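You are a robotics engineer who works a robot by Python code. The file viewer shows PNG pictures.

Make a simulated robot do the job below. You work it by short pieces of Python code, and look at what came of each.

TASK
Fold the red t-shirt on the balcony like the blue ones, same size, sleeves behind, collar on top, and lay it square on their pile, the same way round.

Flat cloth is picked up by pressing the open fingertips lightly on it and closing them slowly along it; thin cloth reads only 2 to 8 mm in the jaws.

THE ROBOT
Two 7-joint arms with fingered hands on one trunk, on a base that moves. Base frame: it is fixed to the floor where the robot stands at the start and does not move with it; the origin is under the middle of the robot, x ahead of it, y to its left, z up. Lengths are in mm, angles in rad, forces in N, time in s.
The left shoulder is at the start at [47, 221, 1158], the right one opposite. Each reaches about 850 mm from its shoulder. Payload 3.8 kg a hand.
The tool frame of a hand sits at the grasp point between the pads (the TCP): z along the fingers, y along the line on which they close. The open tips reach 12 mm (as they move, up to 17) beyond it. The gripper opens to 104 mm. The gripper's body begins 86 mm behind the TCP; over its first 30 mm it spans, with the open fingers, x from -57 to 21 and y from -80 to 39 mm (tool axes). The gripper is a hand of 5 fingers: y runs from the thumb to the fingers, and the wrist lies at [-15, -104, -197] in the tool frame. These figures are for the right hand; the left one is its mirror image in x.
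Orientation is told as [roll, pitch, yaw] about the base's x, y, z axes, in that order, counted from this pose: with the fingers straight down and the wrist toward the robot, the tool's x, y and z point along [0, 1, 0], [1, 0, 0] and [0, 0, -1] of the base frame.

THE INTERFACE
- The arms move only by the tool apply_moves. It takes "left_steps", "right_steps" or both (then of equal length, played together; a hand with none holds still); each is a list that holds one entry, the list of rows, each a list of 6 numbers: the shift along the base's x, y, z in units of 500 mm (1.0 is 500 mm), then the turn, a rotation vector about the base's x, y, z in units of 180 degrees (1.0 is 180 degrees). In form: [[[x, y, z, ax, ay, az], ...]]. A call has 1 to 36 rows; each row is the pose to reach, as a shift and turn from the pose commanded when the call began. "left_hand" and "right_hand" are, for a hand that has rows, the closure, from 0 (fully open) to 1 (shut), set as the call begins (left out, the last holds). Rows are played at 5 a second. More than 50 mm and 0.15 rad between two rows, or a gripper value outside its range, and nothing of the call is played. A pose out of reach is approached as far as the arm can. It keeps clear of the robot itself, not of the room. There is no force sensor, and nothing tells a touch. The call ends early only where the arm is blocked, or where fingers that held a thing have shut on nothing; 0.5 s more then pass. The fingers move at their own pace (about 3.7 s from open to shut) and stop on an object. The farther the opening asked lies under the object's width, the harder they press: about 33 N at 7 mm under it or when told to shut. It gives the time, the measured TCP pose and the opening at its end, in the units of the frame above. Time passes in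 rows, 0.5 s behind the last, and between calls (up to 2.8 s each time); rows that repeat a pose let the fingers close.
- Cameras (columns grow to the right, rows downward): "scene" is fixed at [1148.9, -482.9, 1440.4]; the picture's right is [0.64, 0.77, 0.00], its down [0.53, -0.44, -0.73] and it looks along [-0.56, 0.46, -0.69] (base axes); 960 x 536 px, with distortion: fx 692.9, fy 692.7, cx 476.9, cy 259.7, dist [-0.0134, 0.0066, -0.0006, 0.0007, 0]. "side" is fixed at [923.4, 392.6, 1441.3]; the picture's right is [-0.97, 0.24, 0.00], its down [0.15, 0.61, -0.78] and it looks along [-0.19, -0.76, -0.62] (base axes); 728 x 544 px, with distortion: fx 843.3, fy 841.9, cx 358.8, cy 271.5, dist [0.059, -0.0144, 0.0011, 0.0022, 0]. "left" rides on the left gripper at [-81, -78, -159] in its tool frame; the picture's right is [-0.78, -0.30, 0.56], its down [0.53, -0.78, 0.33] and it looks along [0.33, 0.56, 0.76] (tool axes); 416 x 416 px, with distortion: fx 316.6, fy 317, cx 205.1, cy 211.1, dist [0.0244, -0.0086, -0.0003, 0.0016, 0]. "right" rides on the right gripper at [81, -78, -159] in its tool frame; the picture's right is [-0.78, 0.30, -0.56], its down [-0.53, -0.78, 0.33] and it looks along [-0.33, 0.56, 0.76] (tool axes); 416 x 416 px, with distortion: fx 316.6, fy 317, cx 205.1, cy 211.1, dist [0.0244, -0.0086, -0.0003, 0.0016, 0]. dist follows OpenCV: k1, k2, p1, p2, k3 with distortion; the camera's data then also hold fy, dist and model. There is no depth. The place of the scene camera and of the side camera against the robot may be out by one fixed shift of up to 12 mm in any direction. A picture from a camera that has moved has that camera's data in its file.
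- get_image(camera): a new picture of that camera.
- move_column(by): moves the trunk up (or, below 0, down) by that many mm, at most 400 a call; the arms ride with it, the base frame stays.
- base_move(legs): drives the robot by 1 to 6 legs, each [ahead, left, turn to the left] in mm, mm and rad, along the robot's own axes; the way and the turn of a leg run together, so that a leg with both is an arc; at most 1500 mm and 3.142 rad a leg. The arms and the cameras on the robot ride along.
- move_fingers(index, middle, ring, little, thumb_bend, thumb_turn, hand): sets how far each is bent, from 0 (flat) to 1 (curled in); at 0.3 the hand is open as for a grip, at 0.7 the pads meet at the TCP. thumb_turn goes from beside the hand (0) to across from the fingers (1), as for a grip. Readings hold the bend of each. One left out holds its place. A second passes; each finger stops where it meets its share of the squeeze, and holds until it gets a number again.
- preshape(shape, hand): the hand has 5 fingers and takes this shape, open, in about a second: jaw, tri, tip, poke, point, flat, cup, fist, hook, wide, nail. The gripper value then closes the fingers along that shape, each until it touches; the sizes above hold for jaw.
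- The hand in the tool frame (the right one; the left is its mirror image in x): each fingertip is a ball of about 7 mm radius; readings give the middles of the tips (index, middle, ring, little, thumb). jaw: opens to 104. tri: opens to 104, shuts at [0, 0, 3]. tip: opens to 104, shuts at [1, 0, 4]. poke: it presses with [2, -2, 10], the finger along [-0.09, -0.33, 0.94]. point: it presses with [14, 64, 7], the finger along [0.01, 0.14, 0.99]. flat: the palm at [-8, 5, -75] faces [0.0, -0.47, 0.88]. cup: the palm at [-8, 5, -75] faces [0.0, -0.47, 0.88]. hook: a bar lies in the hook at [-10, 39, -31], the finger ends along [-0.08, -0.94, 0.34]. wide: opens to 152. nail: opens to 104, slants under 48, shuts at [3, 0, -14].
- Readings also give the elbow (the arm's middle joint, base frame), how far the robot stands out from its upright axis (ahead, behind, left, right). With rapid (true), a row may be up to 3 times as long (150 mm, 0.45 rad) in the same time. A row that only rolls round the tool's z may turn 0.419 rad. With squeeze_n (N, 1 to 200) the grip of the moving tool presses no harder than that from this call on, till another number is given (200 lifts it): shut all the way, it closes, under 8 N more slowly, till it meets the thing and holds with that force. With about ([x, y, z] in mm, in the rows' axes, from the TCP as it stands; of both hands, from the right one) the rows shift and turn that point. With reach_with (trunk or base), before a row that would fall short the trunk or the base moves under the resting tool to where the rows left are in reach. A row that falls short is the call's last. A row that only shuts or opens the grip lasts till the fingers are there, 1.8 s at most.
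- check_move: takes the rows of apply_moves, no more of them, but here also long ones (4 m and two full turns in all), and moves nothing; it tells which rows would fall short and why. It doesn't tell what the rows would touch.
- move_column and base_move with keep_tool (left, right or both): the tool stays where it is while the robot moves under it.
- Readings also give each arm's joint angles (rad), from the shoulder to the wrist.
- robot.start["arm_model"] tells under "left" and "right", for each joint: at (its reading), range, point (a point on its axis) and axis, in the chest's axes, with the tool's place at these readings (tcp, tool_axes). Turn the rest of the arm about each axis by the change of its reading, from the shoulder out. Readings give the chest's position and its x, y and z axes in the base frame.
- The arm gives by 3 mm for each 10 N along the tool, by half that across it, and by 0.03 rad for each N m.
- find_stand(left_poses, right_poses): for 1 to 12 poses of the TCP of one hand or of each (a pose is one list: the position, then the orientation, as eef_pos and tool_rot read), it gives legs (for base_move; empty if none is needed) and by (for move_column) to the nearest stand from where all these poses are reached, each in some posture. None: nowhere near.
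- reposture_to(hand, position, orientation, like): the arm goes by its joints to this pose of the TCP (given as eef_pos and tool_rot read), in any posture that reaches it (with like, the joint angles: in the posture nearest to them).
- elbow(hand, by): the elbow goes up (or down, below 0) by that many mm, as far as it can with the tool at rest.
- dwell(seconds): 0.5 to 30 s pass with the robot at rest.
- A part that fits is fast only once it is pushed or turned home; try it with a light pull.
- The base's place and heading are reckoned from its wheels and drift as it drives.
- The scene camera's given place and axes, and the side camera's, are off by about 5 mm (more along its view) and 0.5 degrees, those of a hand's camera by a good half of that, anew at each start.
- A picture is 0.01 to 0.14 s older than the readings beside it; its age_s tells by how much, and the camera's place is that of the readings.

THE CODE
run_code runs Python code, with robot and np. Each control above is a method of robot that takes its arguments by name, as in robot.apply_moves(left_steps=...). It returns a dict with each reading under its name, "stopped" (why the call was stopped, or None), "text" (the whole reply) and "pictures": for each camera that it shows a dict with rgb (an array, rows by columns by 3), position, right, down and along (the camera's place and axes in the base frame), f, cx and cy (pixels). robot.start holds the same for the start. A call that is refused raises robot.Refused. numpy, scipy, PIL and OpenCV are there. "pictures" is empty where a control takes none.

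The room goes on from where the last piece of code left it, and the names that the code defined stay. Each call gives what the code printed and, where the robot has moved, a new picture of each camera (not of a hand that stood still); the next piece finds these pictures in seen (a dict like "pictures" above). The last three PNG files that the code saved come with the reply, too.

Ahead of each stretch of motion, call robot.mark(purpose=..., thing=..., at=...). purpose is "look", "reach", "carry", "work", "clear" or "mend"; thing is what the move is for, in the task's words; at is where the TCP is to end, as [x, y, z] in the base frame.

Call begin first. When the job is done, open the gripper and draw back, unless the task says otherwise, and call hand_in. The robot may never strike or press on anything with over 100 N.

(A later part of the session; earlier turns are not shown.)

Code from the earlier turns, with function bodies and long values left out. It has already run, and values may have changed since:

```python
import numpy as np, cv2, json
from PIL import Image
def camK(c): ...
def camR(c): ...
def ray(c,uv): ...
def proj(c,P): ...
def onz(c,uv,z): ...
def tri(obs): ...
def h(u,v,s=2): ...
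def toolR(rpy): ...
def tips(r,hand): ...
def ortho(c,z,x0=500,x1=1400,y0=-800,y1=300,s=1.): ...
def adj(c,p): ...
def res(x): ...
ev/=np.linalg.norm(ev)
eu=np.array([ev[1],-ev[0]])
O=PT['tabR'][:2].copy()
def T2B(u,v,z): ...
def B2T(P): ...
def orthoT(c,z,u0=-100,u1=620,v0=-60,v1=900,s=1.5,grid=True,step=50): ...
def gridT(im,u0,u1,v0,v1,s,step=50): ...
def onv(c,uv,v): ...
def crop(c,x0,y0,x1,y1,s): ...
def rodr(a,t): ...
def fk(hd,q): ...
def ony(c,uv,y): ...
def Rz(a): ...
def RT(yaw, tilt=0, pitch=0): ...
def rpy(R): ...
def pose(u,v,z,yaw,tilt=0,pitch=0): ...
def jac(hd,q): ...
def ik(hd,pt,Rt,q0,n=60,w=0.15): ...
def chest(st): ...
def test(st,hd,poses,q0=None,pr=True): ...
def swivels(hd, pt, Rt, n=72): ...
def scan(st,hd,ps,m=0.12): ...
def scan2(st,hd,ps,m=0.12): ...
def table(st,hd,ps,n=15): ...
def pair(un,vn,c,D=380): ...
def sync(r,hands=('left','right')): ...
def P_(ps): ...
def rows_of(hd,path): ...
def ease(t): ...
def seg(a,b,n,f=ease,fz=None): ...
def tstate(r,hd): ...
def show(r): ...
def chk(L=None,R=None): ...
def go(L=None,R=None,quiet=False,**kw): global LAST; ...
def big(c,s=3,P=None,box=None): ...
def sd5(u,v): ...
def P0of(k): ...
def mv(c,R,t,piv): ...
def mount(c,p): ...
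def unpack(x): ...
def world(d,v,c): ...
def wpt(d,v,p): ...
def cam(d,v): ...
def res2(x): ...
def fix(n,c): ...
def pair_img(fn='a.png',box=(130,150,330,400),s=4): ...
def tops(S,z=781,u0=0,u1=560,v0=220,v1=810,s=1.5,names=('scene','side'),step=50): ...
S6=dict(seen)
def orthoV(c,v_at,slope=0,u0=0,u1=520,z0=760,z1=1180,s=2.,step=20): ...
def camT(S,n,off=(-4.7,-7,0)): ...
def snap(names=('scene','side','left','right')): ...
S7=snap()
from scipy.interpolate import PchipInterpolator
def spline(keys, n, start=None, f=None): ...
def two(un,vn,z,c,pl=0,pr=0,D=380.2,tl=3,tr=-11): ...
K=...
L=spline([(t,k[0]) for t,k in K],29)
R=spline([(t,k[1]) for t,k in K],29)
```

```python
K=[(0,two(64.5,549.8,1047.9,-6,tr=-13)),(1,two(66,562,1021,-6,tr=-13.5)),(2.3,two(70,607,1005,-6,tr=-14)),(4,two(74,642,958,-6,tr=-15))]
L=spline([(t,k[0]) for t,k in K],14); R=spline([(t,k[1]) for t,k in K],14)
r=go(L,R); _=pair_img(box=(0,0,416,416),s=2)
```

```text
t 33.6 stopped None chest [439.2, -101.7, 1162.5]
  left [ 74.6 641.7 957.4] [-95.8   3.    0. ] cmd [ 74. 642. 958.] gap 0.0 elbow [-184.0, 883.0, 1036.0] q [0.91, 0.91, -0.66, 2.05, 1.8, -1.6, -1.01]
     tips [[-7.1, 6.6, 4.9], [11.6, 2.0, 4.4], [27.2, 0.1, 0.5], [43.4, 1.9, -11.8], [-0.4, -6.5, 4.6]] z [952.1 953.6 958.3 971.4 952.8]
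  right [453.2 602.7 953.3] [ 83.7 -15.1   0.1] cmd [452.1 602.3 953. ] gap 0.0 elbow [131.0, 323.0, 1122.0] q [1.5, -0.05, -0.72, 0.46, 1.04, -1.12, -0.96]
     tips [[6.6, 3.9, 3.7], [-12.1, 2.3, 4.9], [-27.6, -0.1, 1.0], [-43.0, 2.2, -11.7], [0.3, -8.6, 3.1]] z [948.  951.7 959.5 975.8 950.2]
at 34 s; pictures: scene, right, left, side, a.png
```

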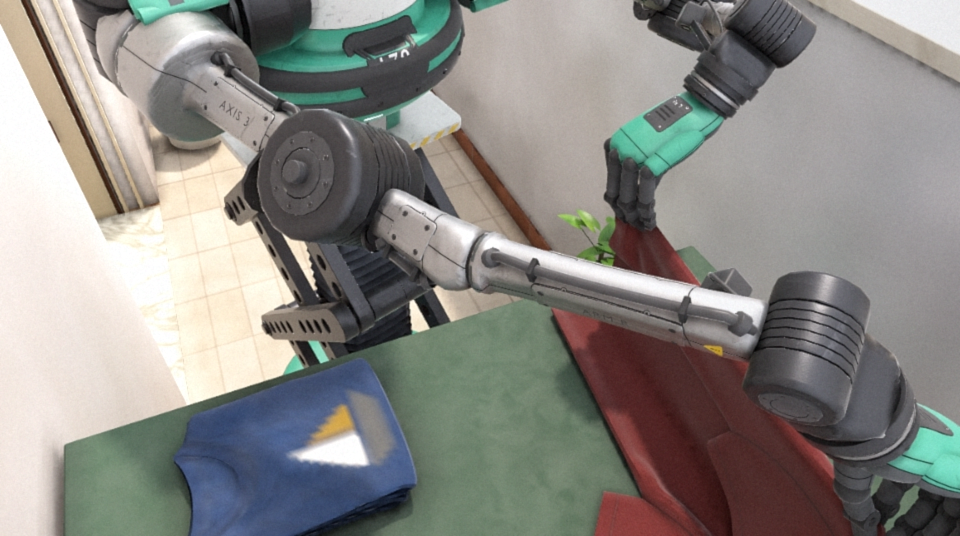

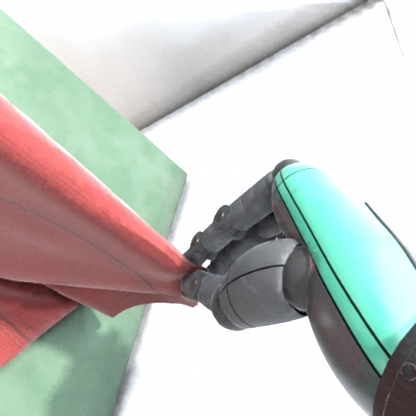

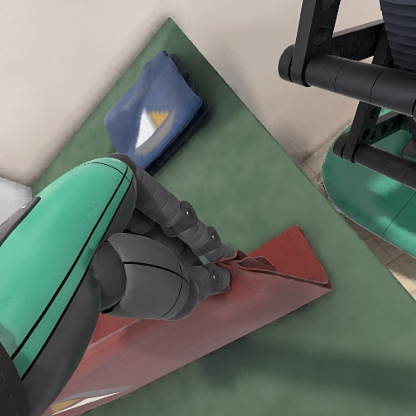

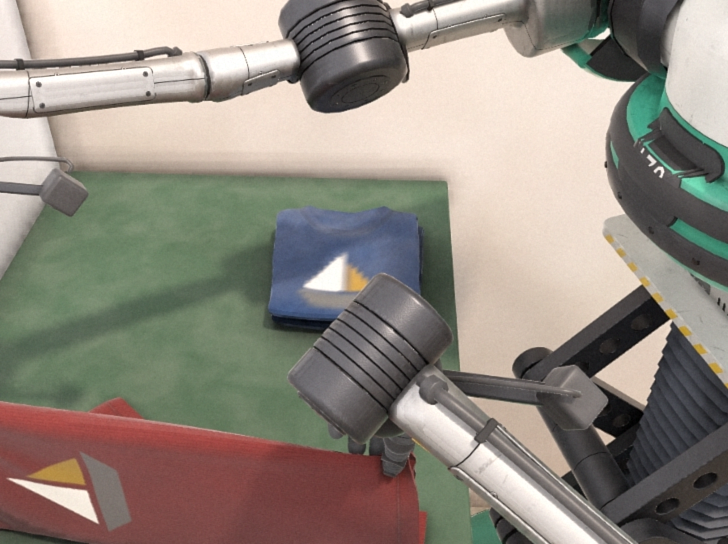

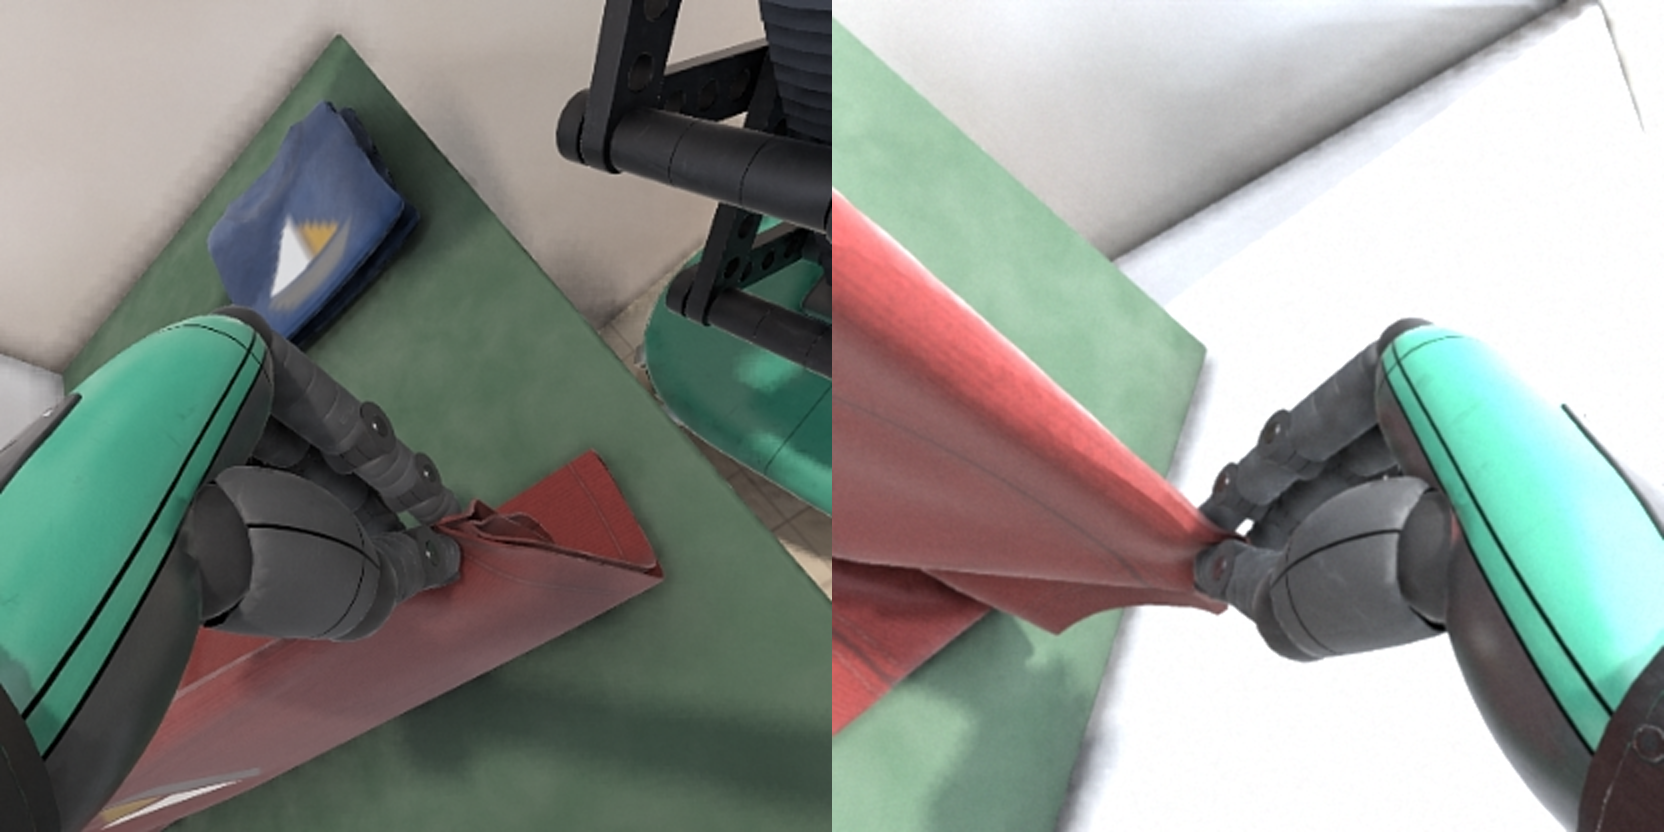

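```python
S8=snap()
Image.fromarray(np.hstack([orthoT(camT(S8,n),781,0,520,380,720,1.7,step=20) for n in('scene','side','left')])).save('a.png')
Image.fromarray(big(S8['scene'],4,box=(520,200,900,536))).save('b.png')
Image.fromarray(np.hstack([big(S8['left'],6,box=(200,200,350,330)),orthoT(camT(S8,'right',(-4.7,-3.6,2)),781,260,520,400,700,3,step=20)])).save('c.png')
```

```text
at 34 s; pictures: a.png, b.png, c.png
```

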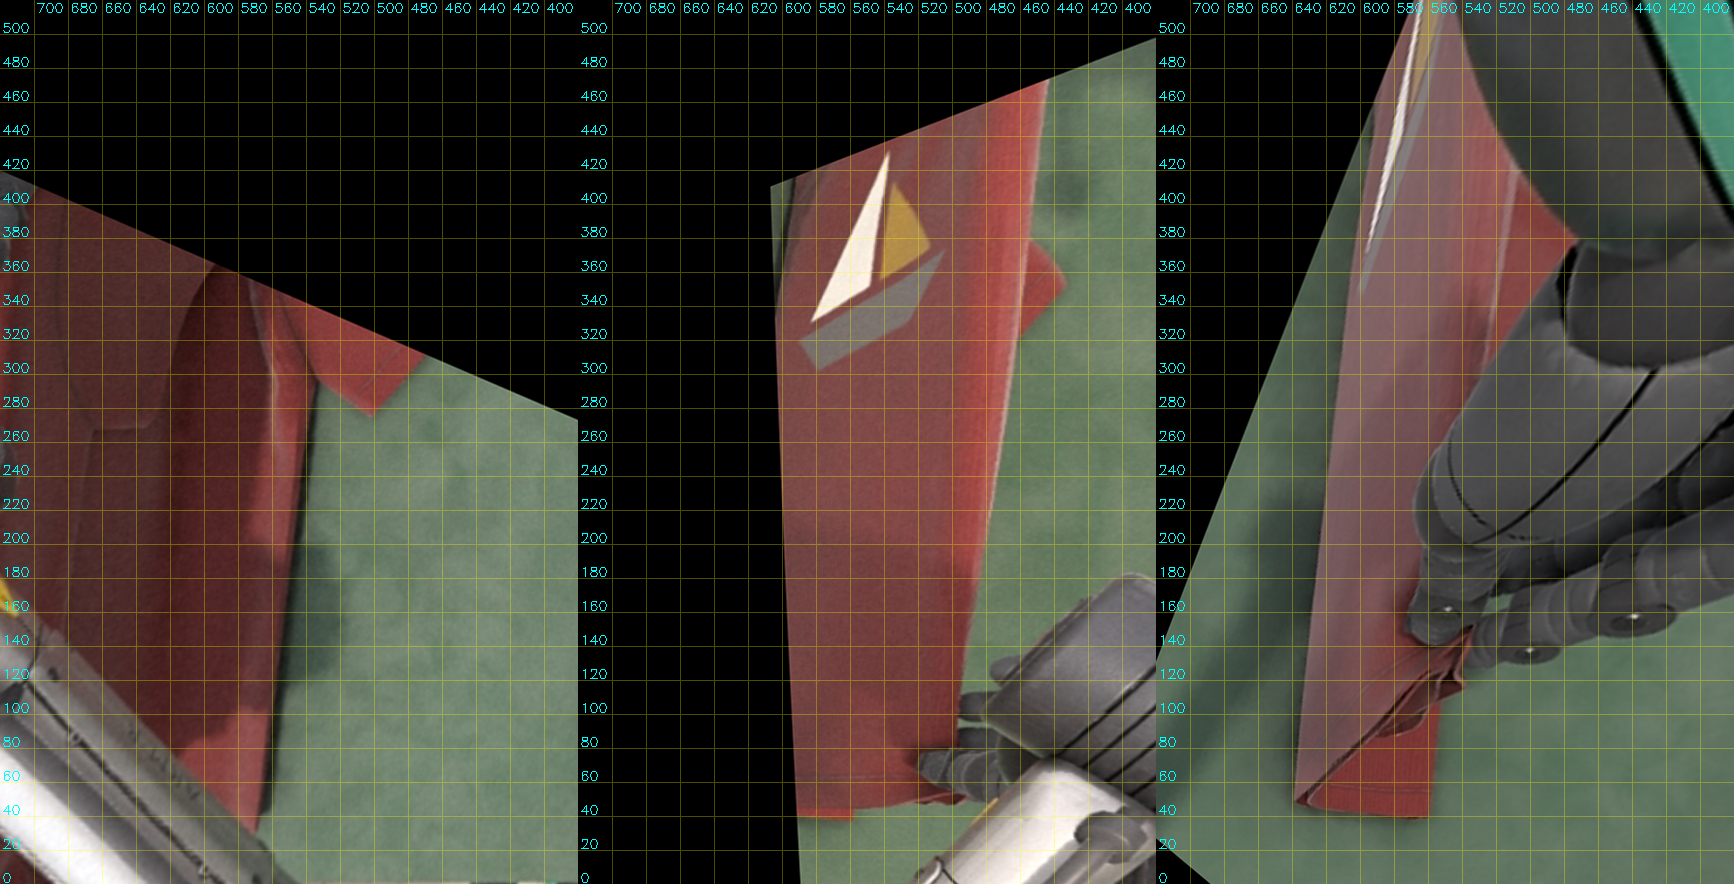

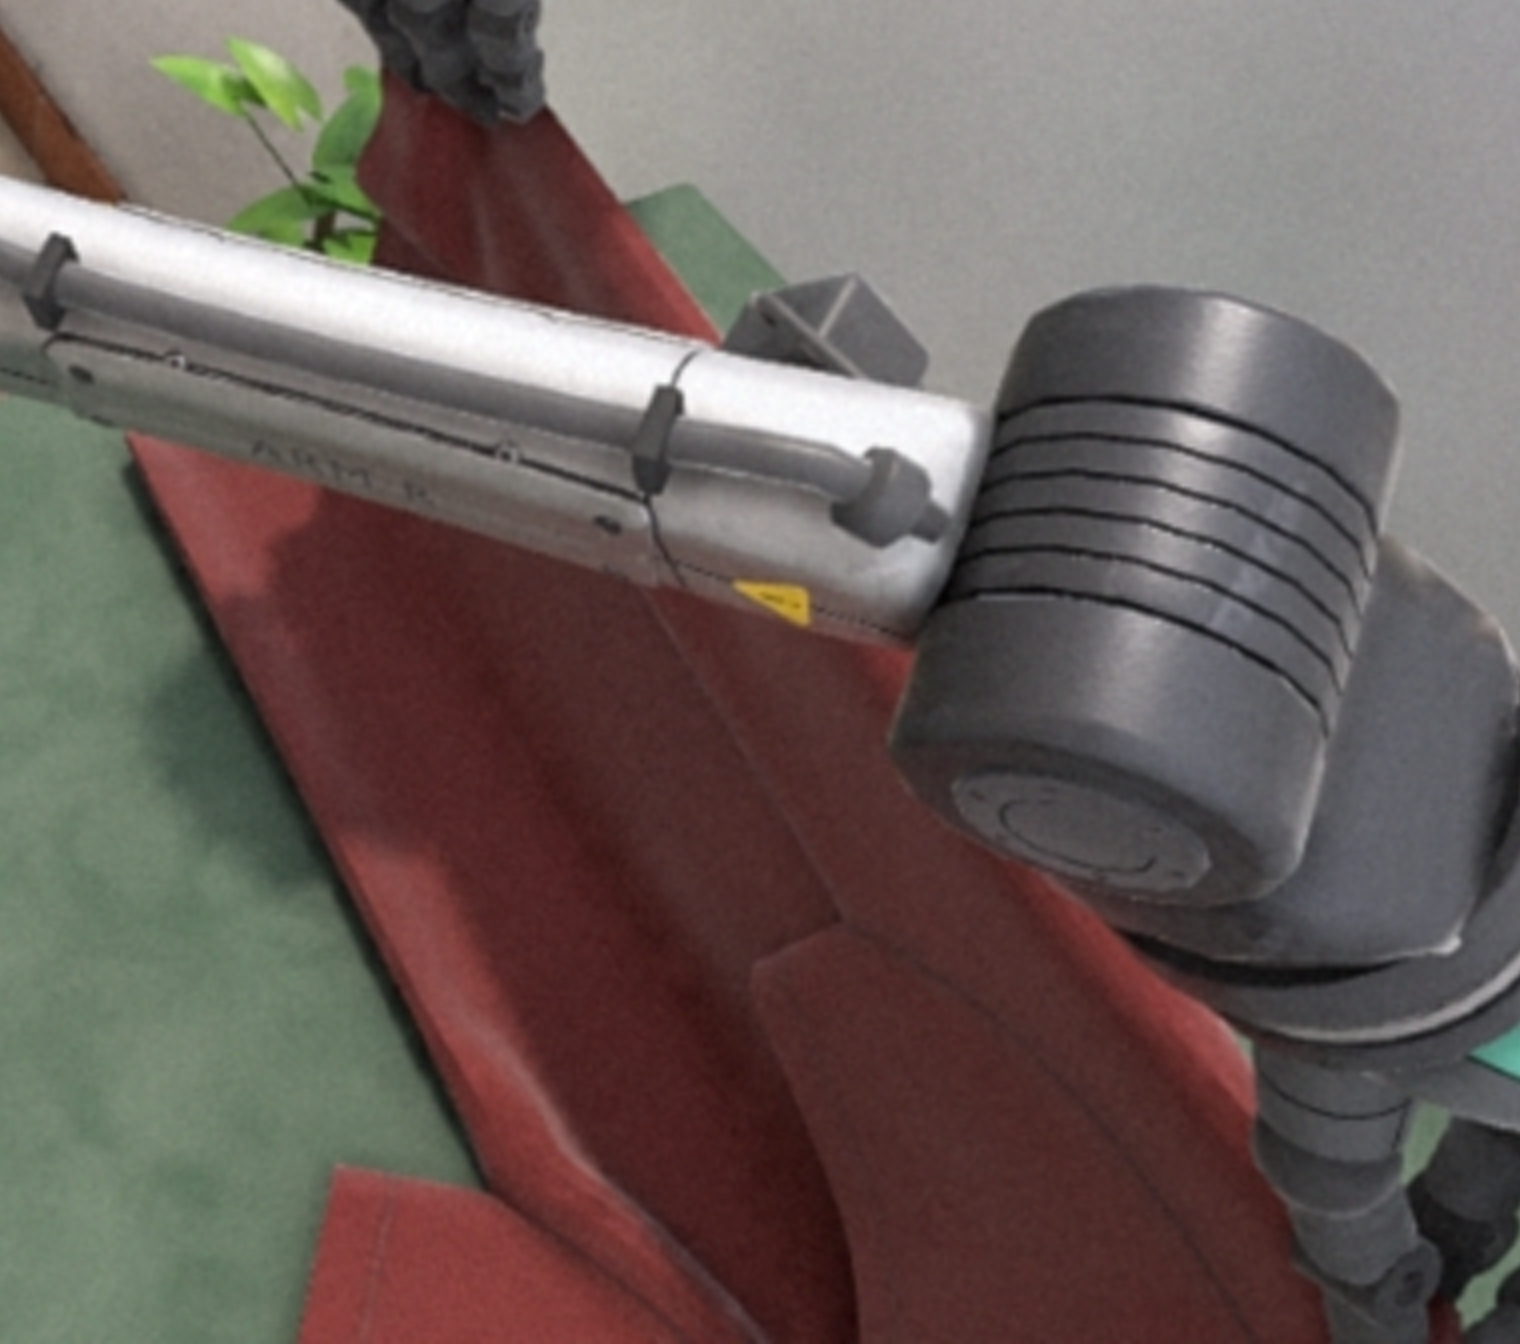

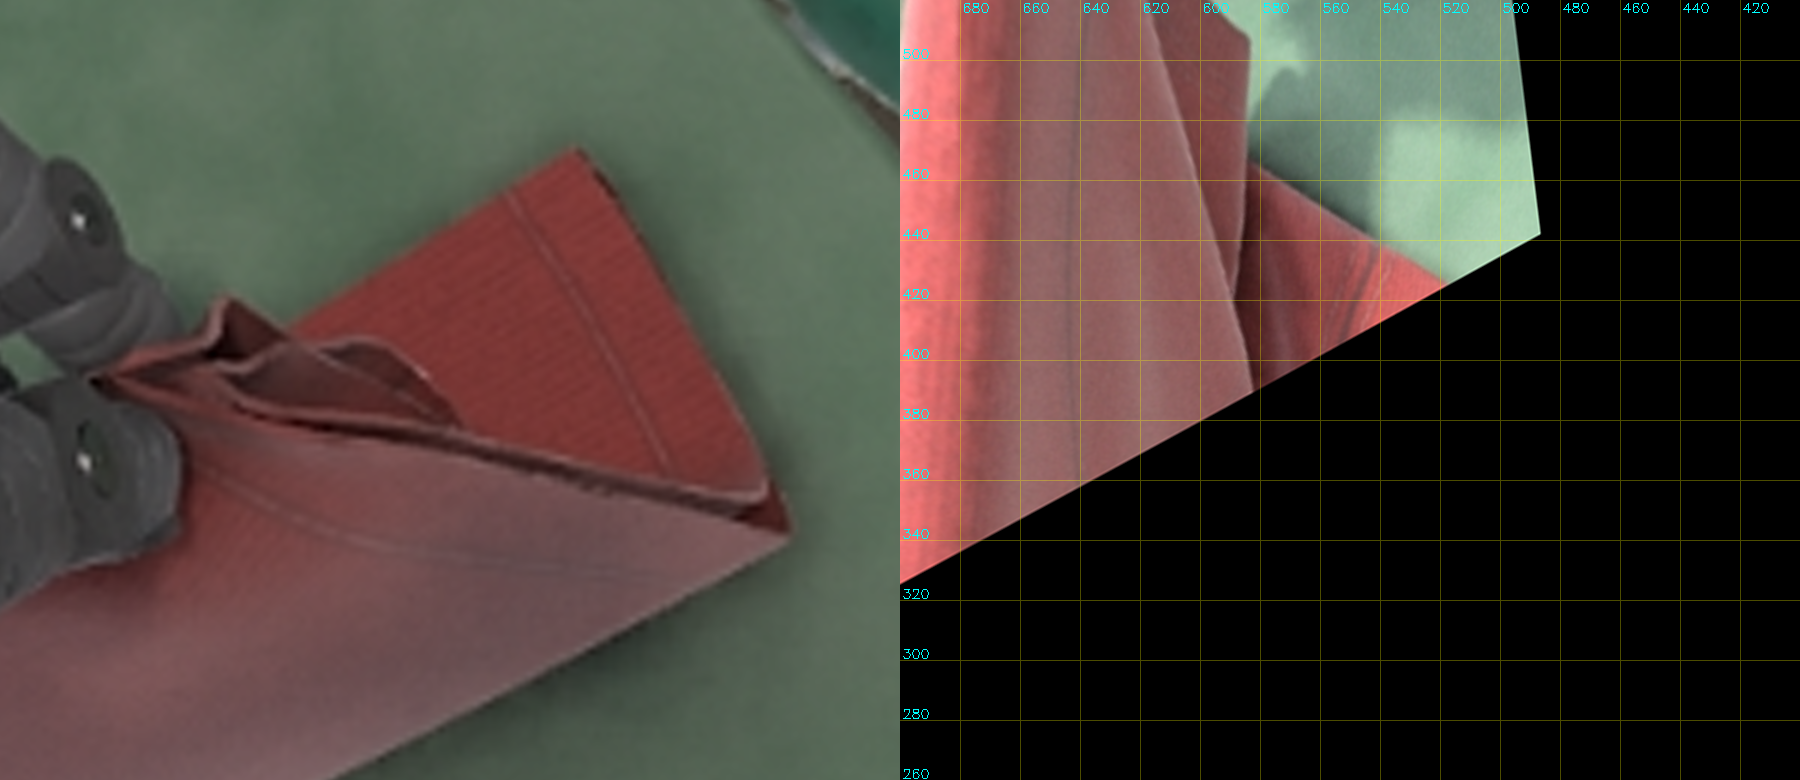

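```python
def back(x,z,p,tr): 
    return two(74-x*np.sin(np.radians(6)),642-x*np.cos(np.radians(6)),z,-6,pl=p,pr=-p,tr=tr)
K=[(0,back(0,958,0,-15)),(1,back(42,934,3,-15)),(2,back(85,885,9,-14)),(3,back(128,838,17,-13)),(4.3,back(171,802,24,-12))]
L=spline([(t,k[0]) for t,k in K],22); R=spline([(t,k[1]) for t,k in K],22); chk(L,R); LA,RA=L,R
robot.mark(purpose='work',thing='red t-shirt, lay the body over both folded sides',at=[float(a) for a in L[-1][0]])
r=go(L[:11],R[:11]); _=pair_img(box=(0,0,416,416),s=2)
Image.fromarray(big(r['pictures']['scene'],4,box=(450,200,860,536))).save('b.png')
```

```text
every row is in reach
left fingertips at the last pose, as now bent (base frame): [[734.0, -125.0, 794.0], [752.0, -129.0, 798.0], [766.0, -134.0, 802.0], [777.0, -147.0, 814.0], [744.0, -117.0, 801.0]]
right fingertips at the last pose, as now bent (base frame): [[1089.0, -264.0, 794.0], [1105.0, -273.0, 796.0], [1116.0, -281.0, 802.0], [1127.0, -290.0, 817.0], [1090.0, -278.0, 791.0]]
t 36.8 stopped None chest [439.2, -101.6, 1162.7]
  left [ 64.9 551.2 876.8] [-95.9   2.9  10.1] cmd [ 64.4 550.9 877.6] gap 0.0 elbow [-145.0, 845.0, 1000.0] q [0.91, 0.7, -0.96, 2.15, 1.38, -1.52, -0.77]
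     tips [[-7.1, 6.6, 4.9], [11.6, 2.0, 4.4], [27.2, 0.1, 0.5], [43.4, 1.9, -11.8], [-0.4, -6.5, 4.6]] z [870.5 872.7 877.7 890.2 873.4]
  right [443.4 511.3 872.8] [ 83.7 -14.  -10.1] cmd [442.5 511.2 872.6] gap 0.0 elbow [121.0, 207.0, 1016.0] q [1.09, 0.32, -0.64, 0.99, 1.23, -1.06, -1.06]
     tips [[6.6, 3.9, 3.7], [-12.1, 2.3, 4.9], [-27.6, -0.1, 1.0], [-43.0, 2.2, -11.7], [0.3, -8.6, 3.1]] z [868.3 871.4 878.5 894.8 868.3]
Traceback (most recent call last):
  File "code33", line 8, in <module>
    Image.fromarray(big(r['pictures']['scene'],4,box=(450,200,860,536))).save('b.png')
                        ~~~~~~~~~~~~~^^^^^^^^^
KeyError: 'scene'
at 37 s; pictures: scene, right, left, side, a.png
```

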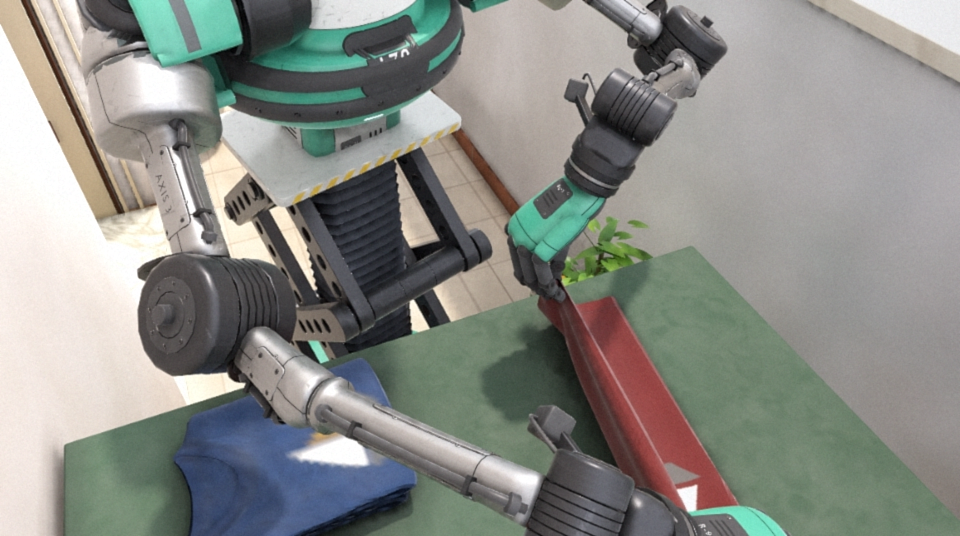

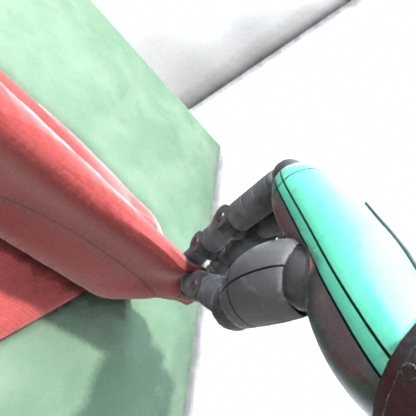

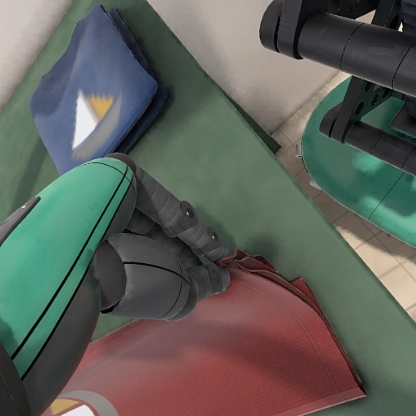

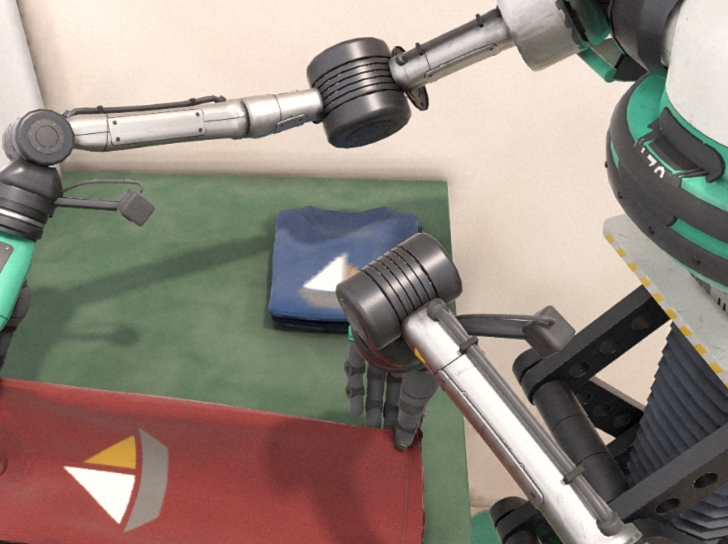

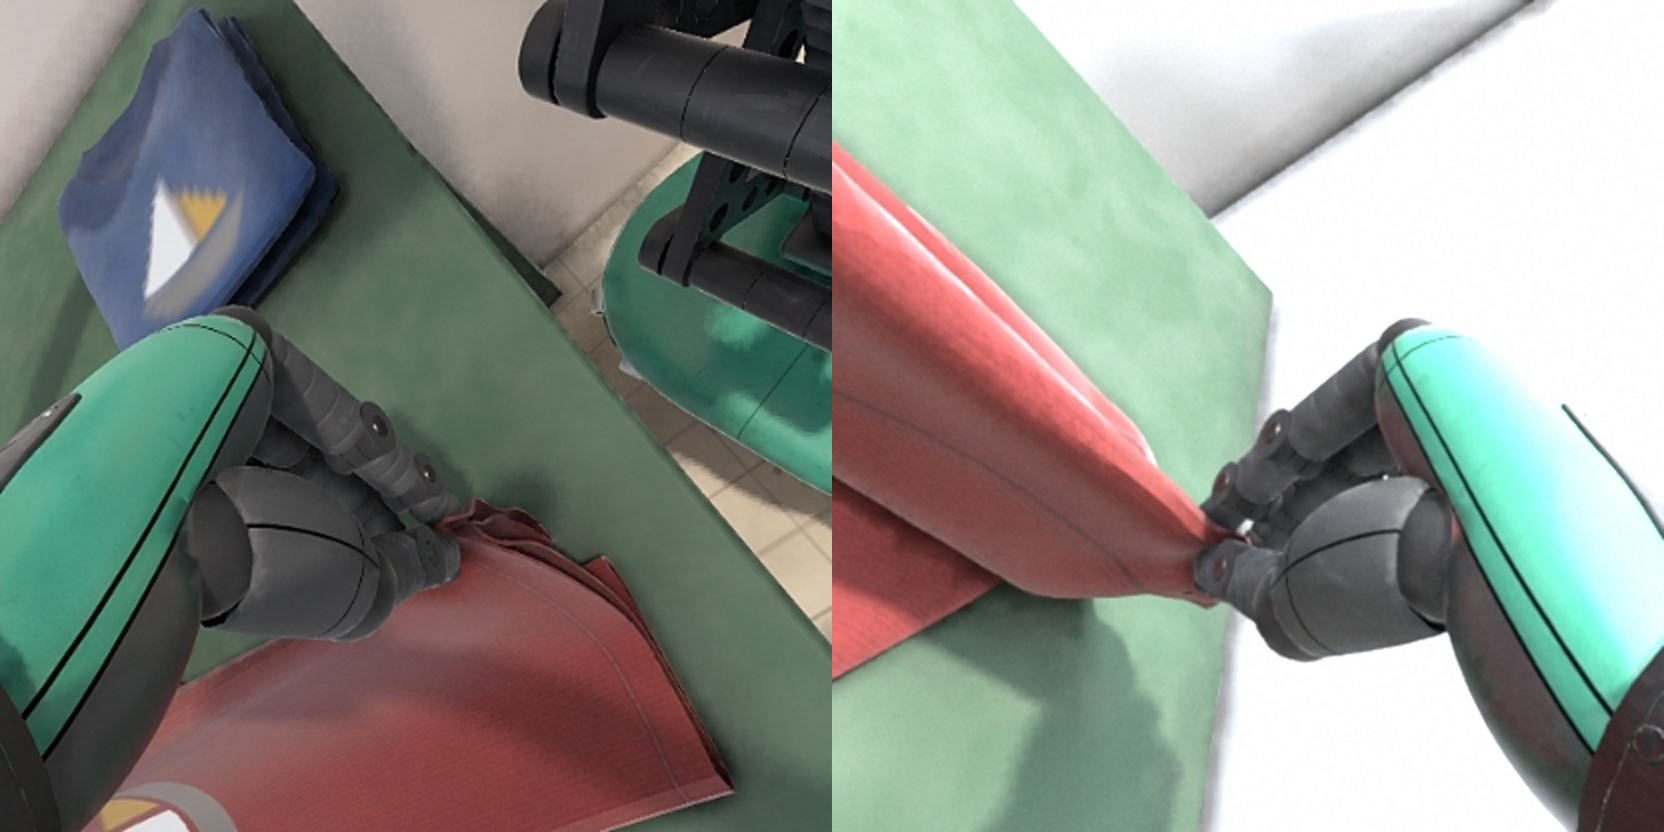

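```python
S9=dict(seen)
K=[(0,back(91.6,877.6,10.1,-14)),(1,back(102,850,15,-13.5)),(2,back(136,829,20,-13)),(3.3,back(171,803,24,-12))]
L=spline([(t,k[0]) for t,k in K],12); R=spline([(t,k[1]) for t,k in K],12)
r=go(L,R); S10=snap()
Image.fromarray(np.hstack([big(S10['left'],2),big(S10['right'],2)])).save('a.png')
Image.fromarray(np.hstack([orthoT(camT(S10,n),786,0,520,380,720,1.7,step=20) for n in('scene','side')]+[orthoT(camT(S10,'right',(-4.7,-3.6,2)),786,0,520,380,720,1.7,step=20)])).save('b.png')
```

```text
t 40.1 stopped None chest [439.1, -102.1, 1162.7]
  left [ 56.8 471.8 802.8] [-96.2   3.1  24.2] cmd [ 56.1 471.9 803. ] gap 0.0 elbow [-93.0, 771.0, 967.0] q [0.92, 0.39, -1.28, 2.02, 0.96, -1.59, -0.53]
     tips [[-7.1, 6.6, 4.9], [11.6, 2.0, 4.4], [27.2, 0.1, 0.5], [43.4, 1.9, -11.8], [-0.4, -6.5, 4.6]] z [795.3 798.6 803.8 815.1 801.3]
  right [434.4 432.2 798.6] [ 83.8 -12.  -24.1] cmd [434.2 432.2 798. ] gap 0.0 elbow [87.0, 167.0, 972.0] q [0.86, 0.4, -0.39, 0.9, 1.57, -1.07, -1.55]
     tips [[6.5, 4.6, 3.5], [-12.1, 2.3, 4.9], [-27.6, -0.1, 1.0], [-43.0, 2.2, -11.7], [0.2, -7.7, 2.9]] z [796.  797.7 803.4 818.9 792.9]
at 40 s; pictures: scene, right, left, side, a.png, b.png
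```

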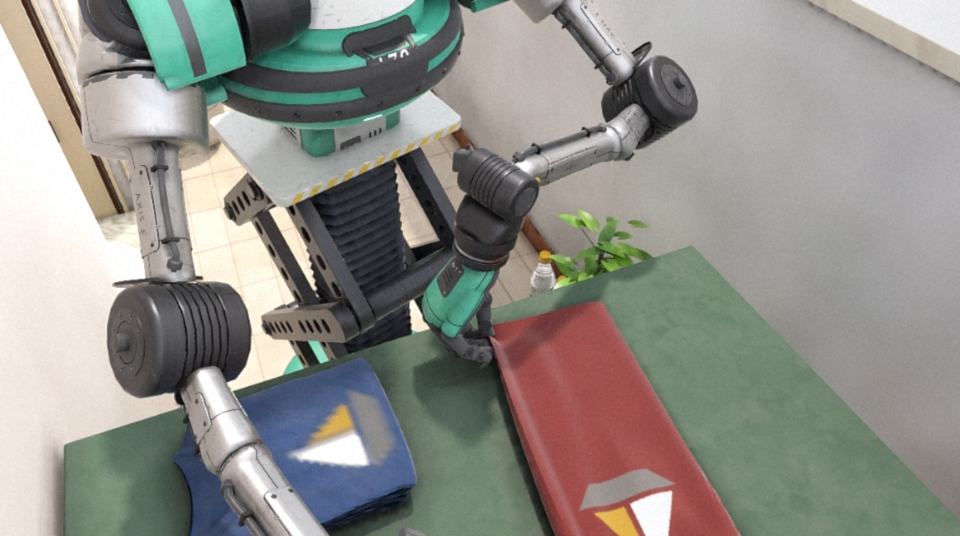

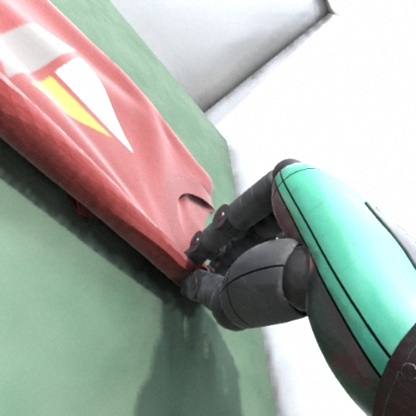

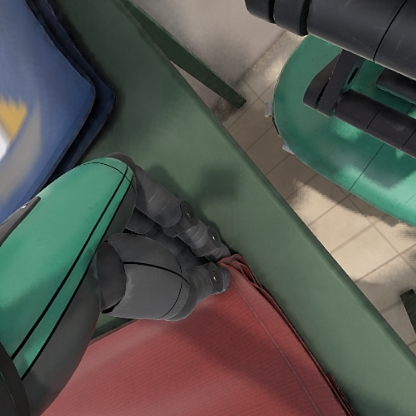

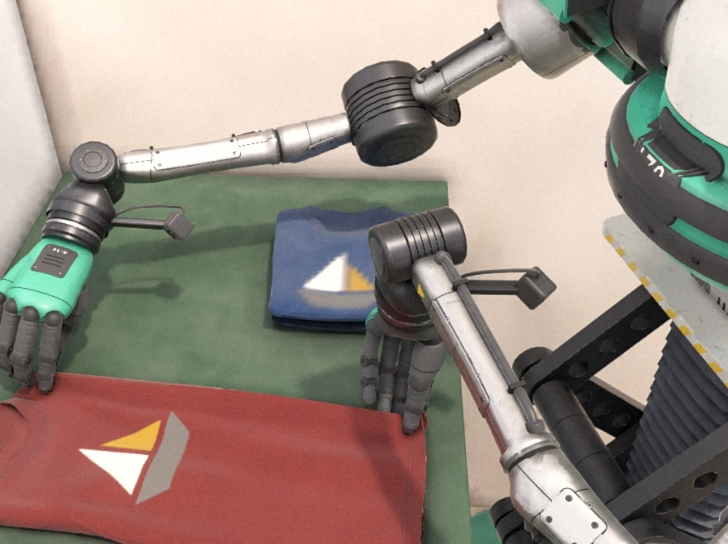

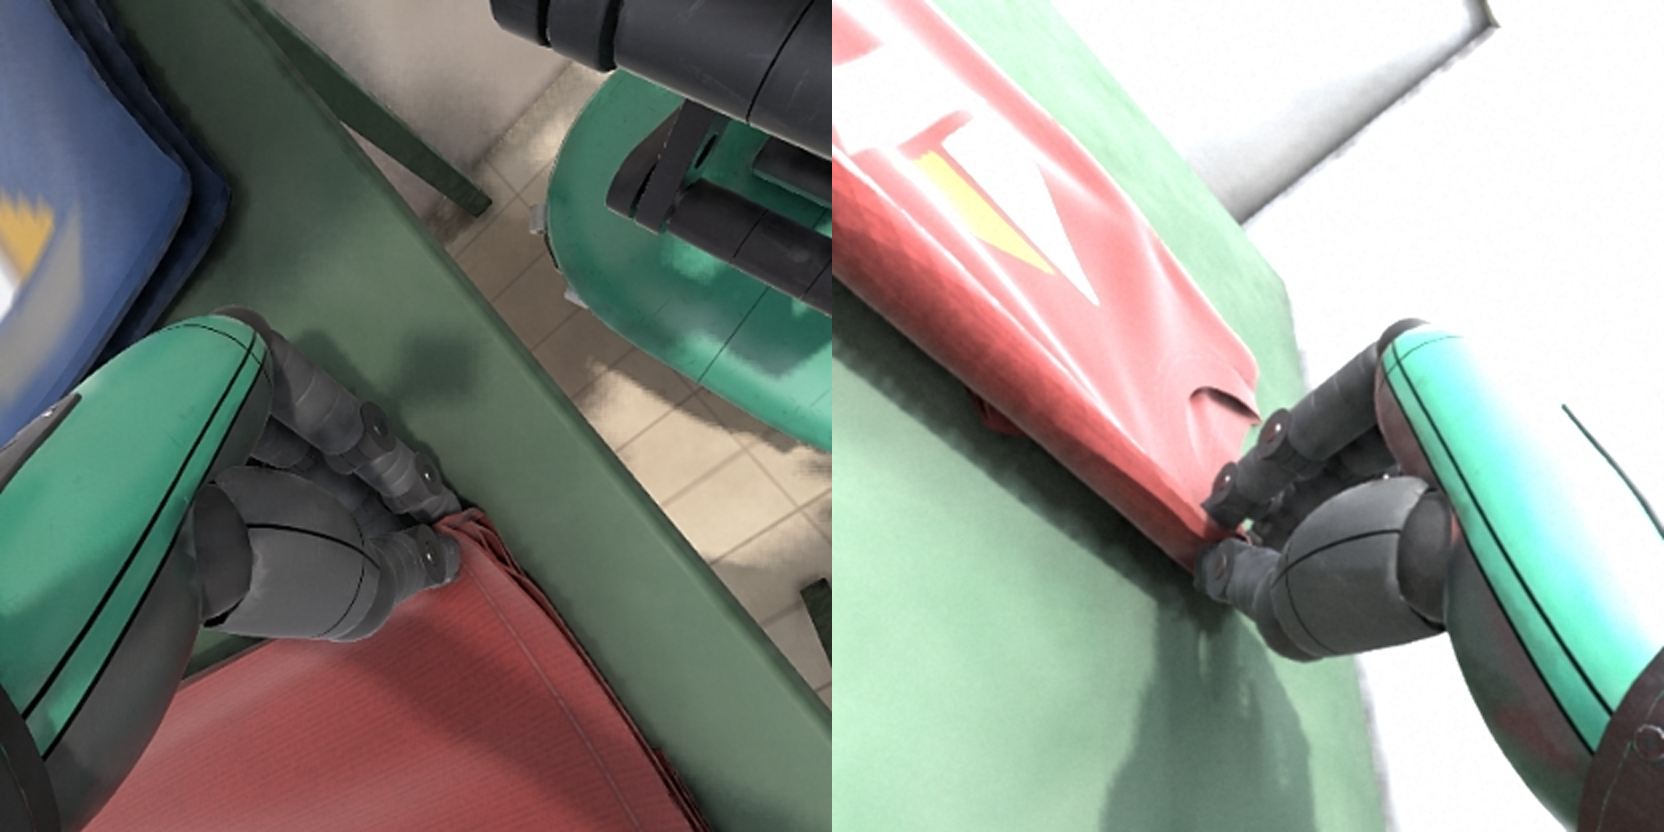

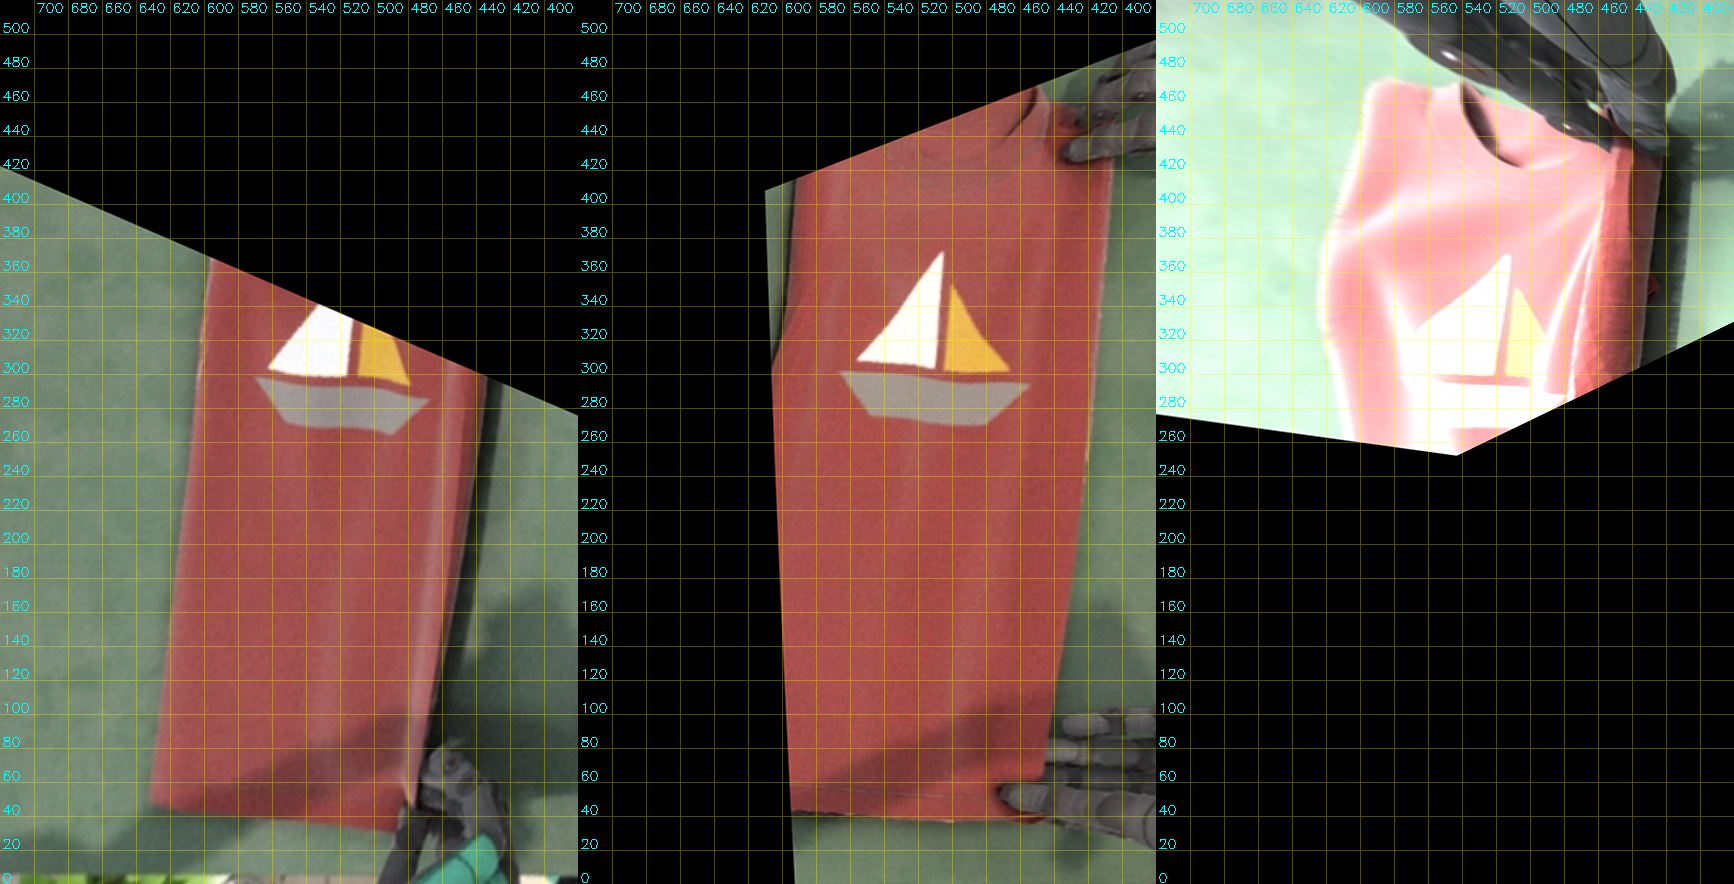

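```python
K=[(0,back(171,803,24,-12)),(1,back(173,803,24,-12)),(1.6,back(178,808,24,-12)),(3,back(196,860,15,-10))]
L=spline([(t,k[0]) for t,k in K],15); R=spline([(t,k[1]) for t,k in K],15)
robot.mark(purpose='clear',thing='red t-shirt',at=[float(a) for a in L[-1][0]])
r=go(L,R,left_hand=0.72,right_hand=0.72); S11=snap()
Image.fromarray(np.hstack([big(S11['left'],2),big(S11['right'],2)])).save('a.png')
Image.fromarray(np.hstack([orthoT(camT(S11,n),786,0,520,380,720,1.7,step=20) for n in('scene','side')]+[orthoT(camT(S11,'right',(-4.7,-3.6,2)),786,0,520,380,720,1.7,step=20)])).save('b.png')
```

```text
t 44.2 stopped None chest [439.1, -101.7, 1162.3]
  left [ 53.7 447.5 859.6] [-95.9   3.1  14.9] cmd [ 53.5 447.1 860. ] gap 30.2 elbow [-89.0, 770.0, 971.0] q [0.93, 0.38, -1.15, 2.09, 1.11, -1.59, -0.51]
     tips [[-5.6, 20.5, 3.3], [10.5, 22.3, 4.6], [27.7, 22.3, 0.9], [43.2, 23.5, -13.5], [0.2, -23.2, 2.9]] z [850.9 850.  854.5 868.9 862.8]
  right [431.2 407.6 854.8] [ 83.6  -9.9 -15. ] cmd [431.6 407.3 855. ] gap 29.7 elbow [96.0, 136.0, 994.0] q [0.92, 0.53, -0.49, 1.12, 1.46, -1.14, -1.22]
     tips [[6.2, 21.8, 3.8], [-11.4, 22.3, 3.6], [-26.6, 22.6, 0.0], [-41.8, 24.4, -12.2], [0.2, -22.3, 2.4]] z [855.7 859.  865.1 879.8 846.8]
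at 44 s; pictures: scene, right, left, side, a.png, b.png
```

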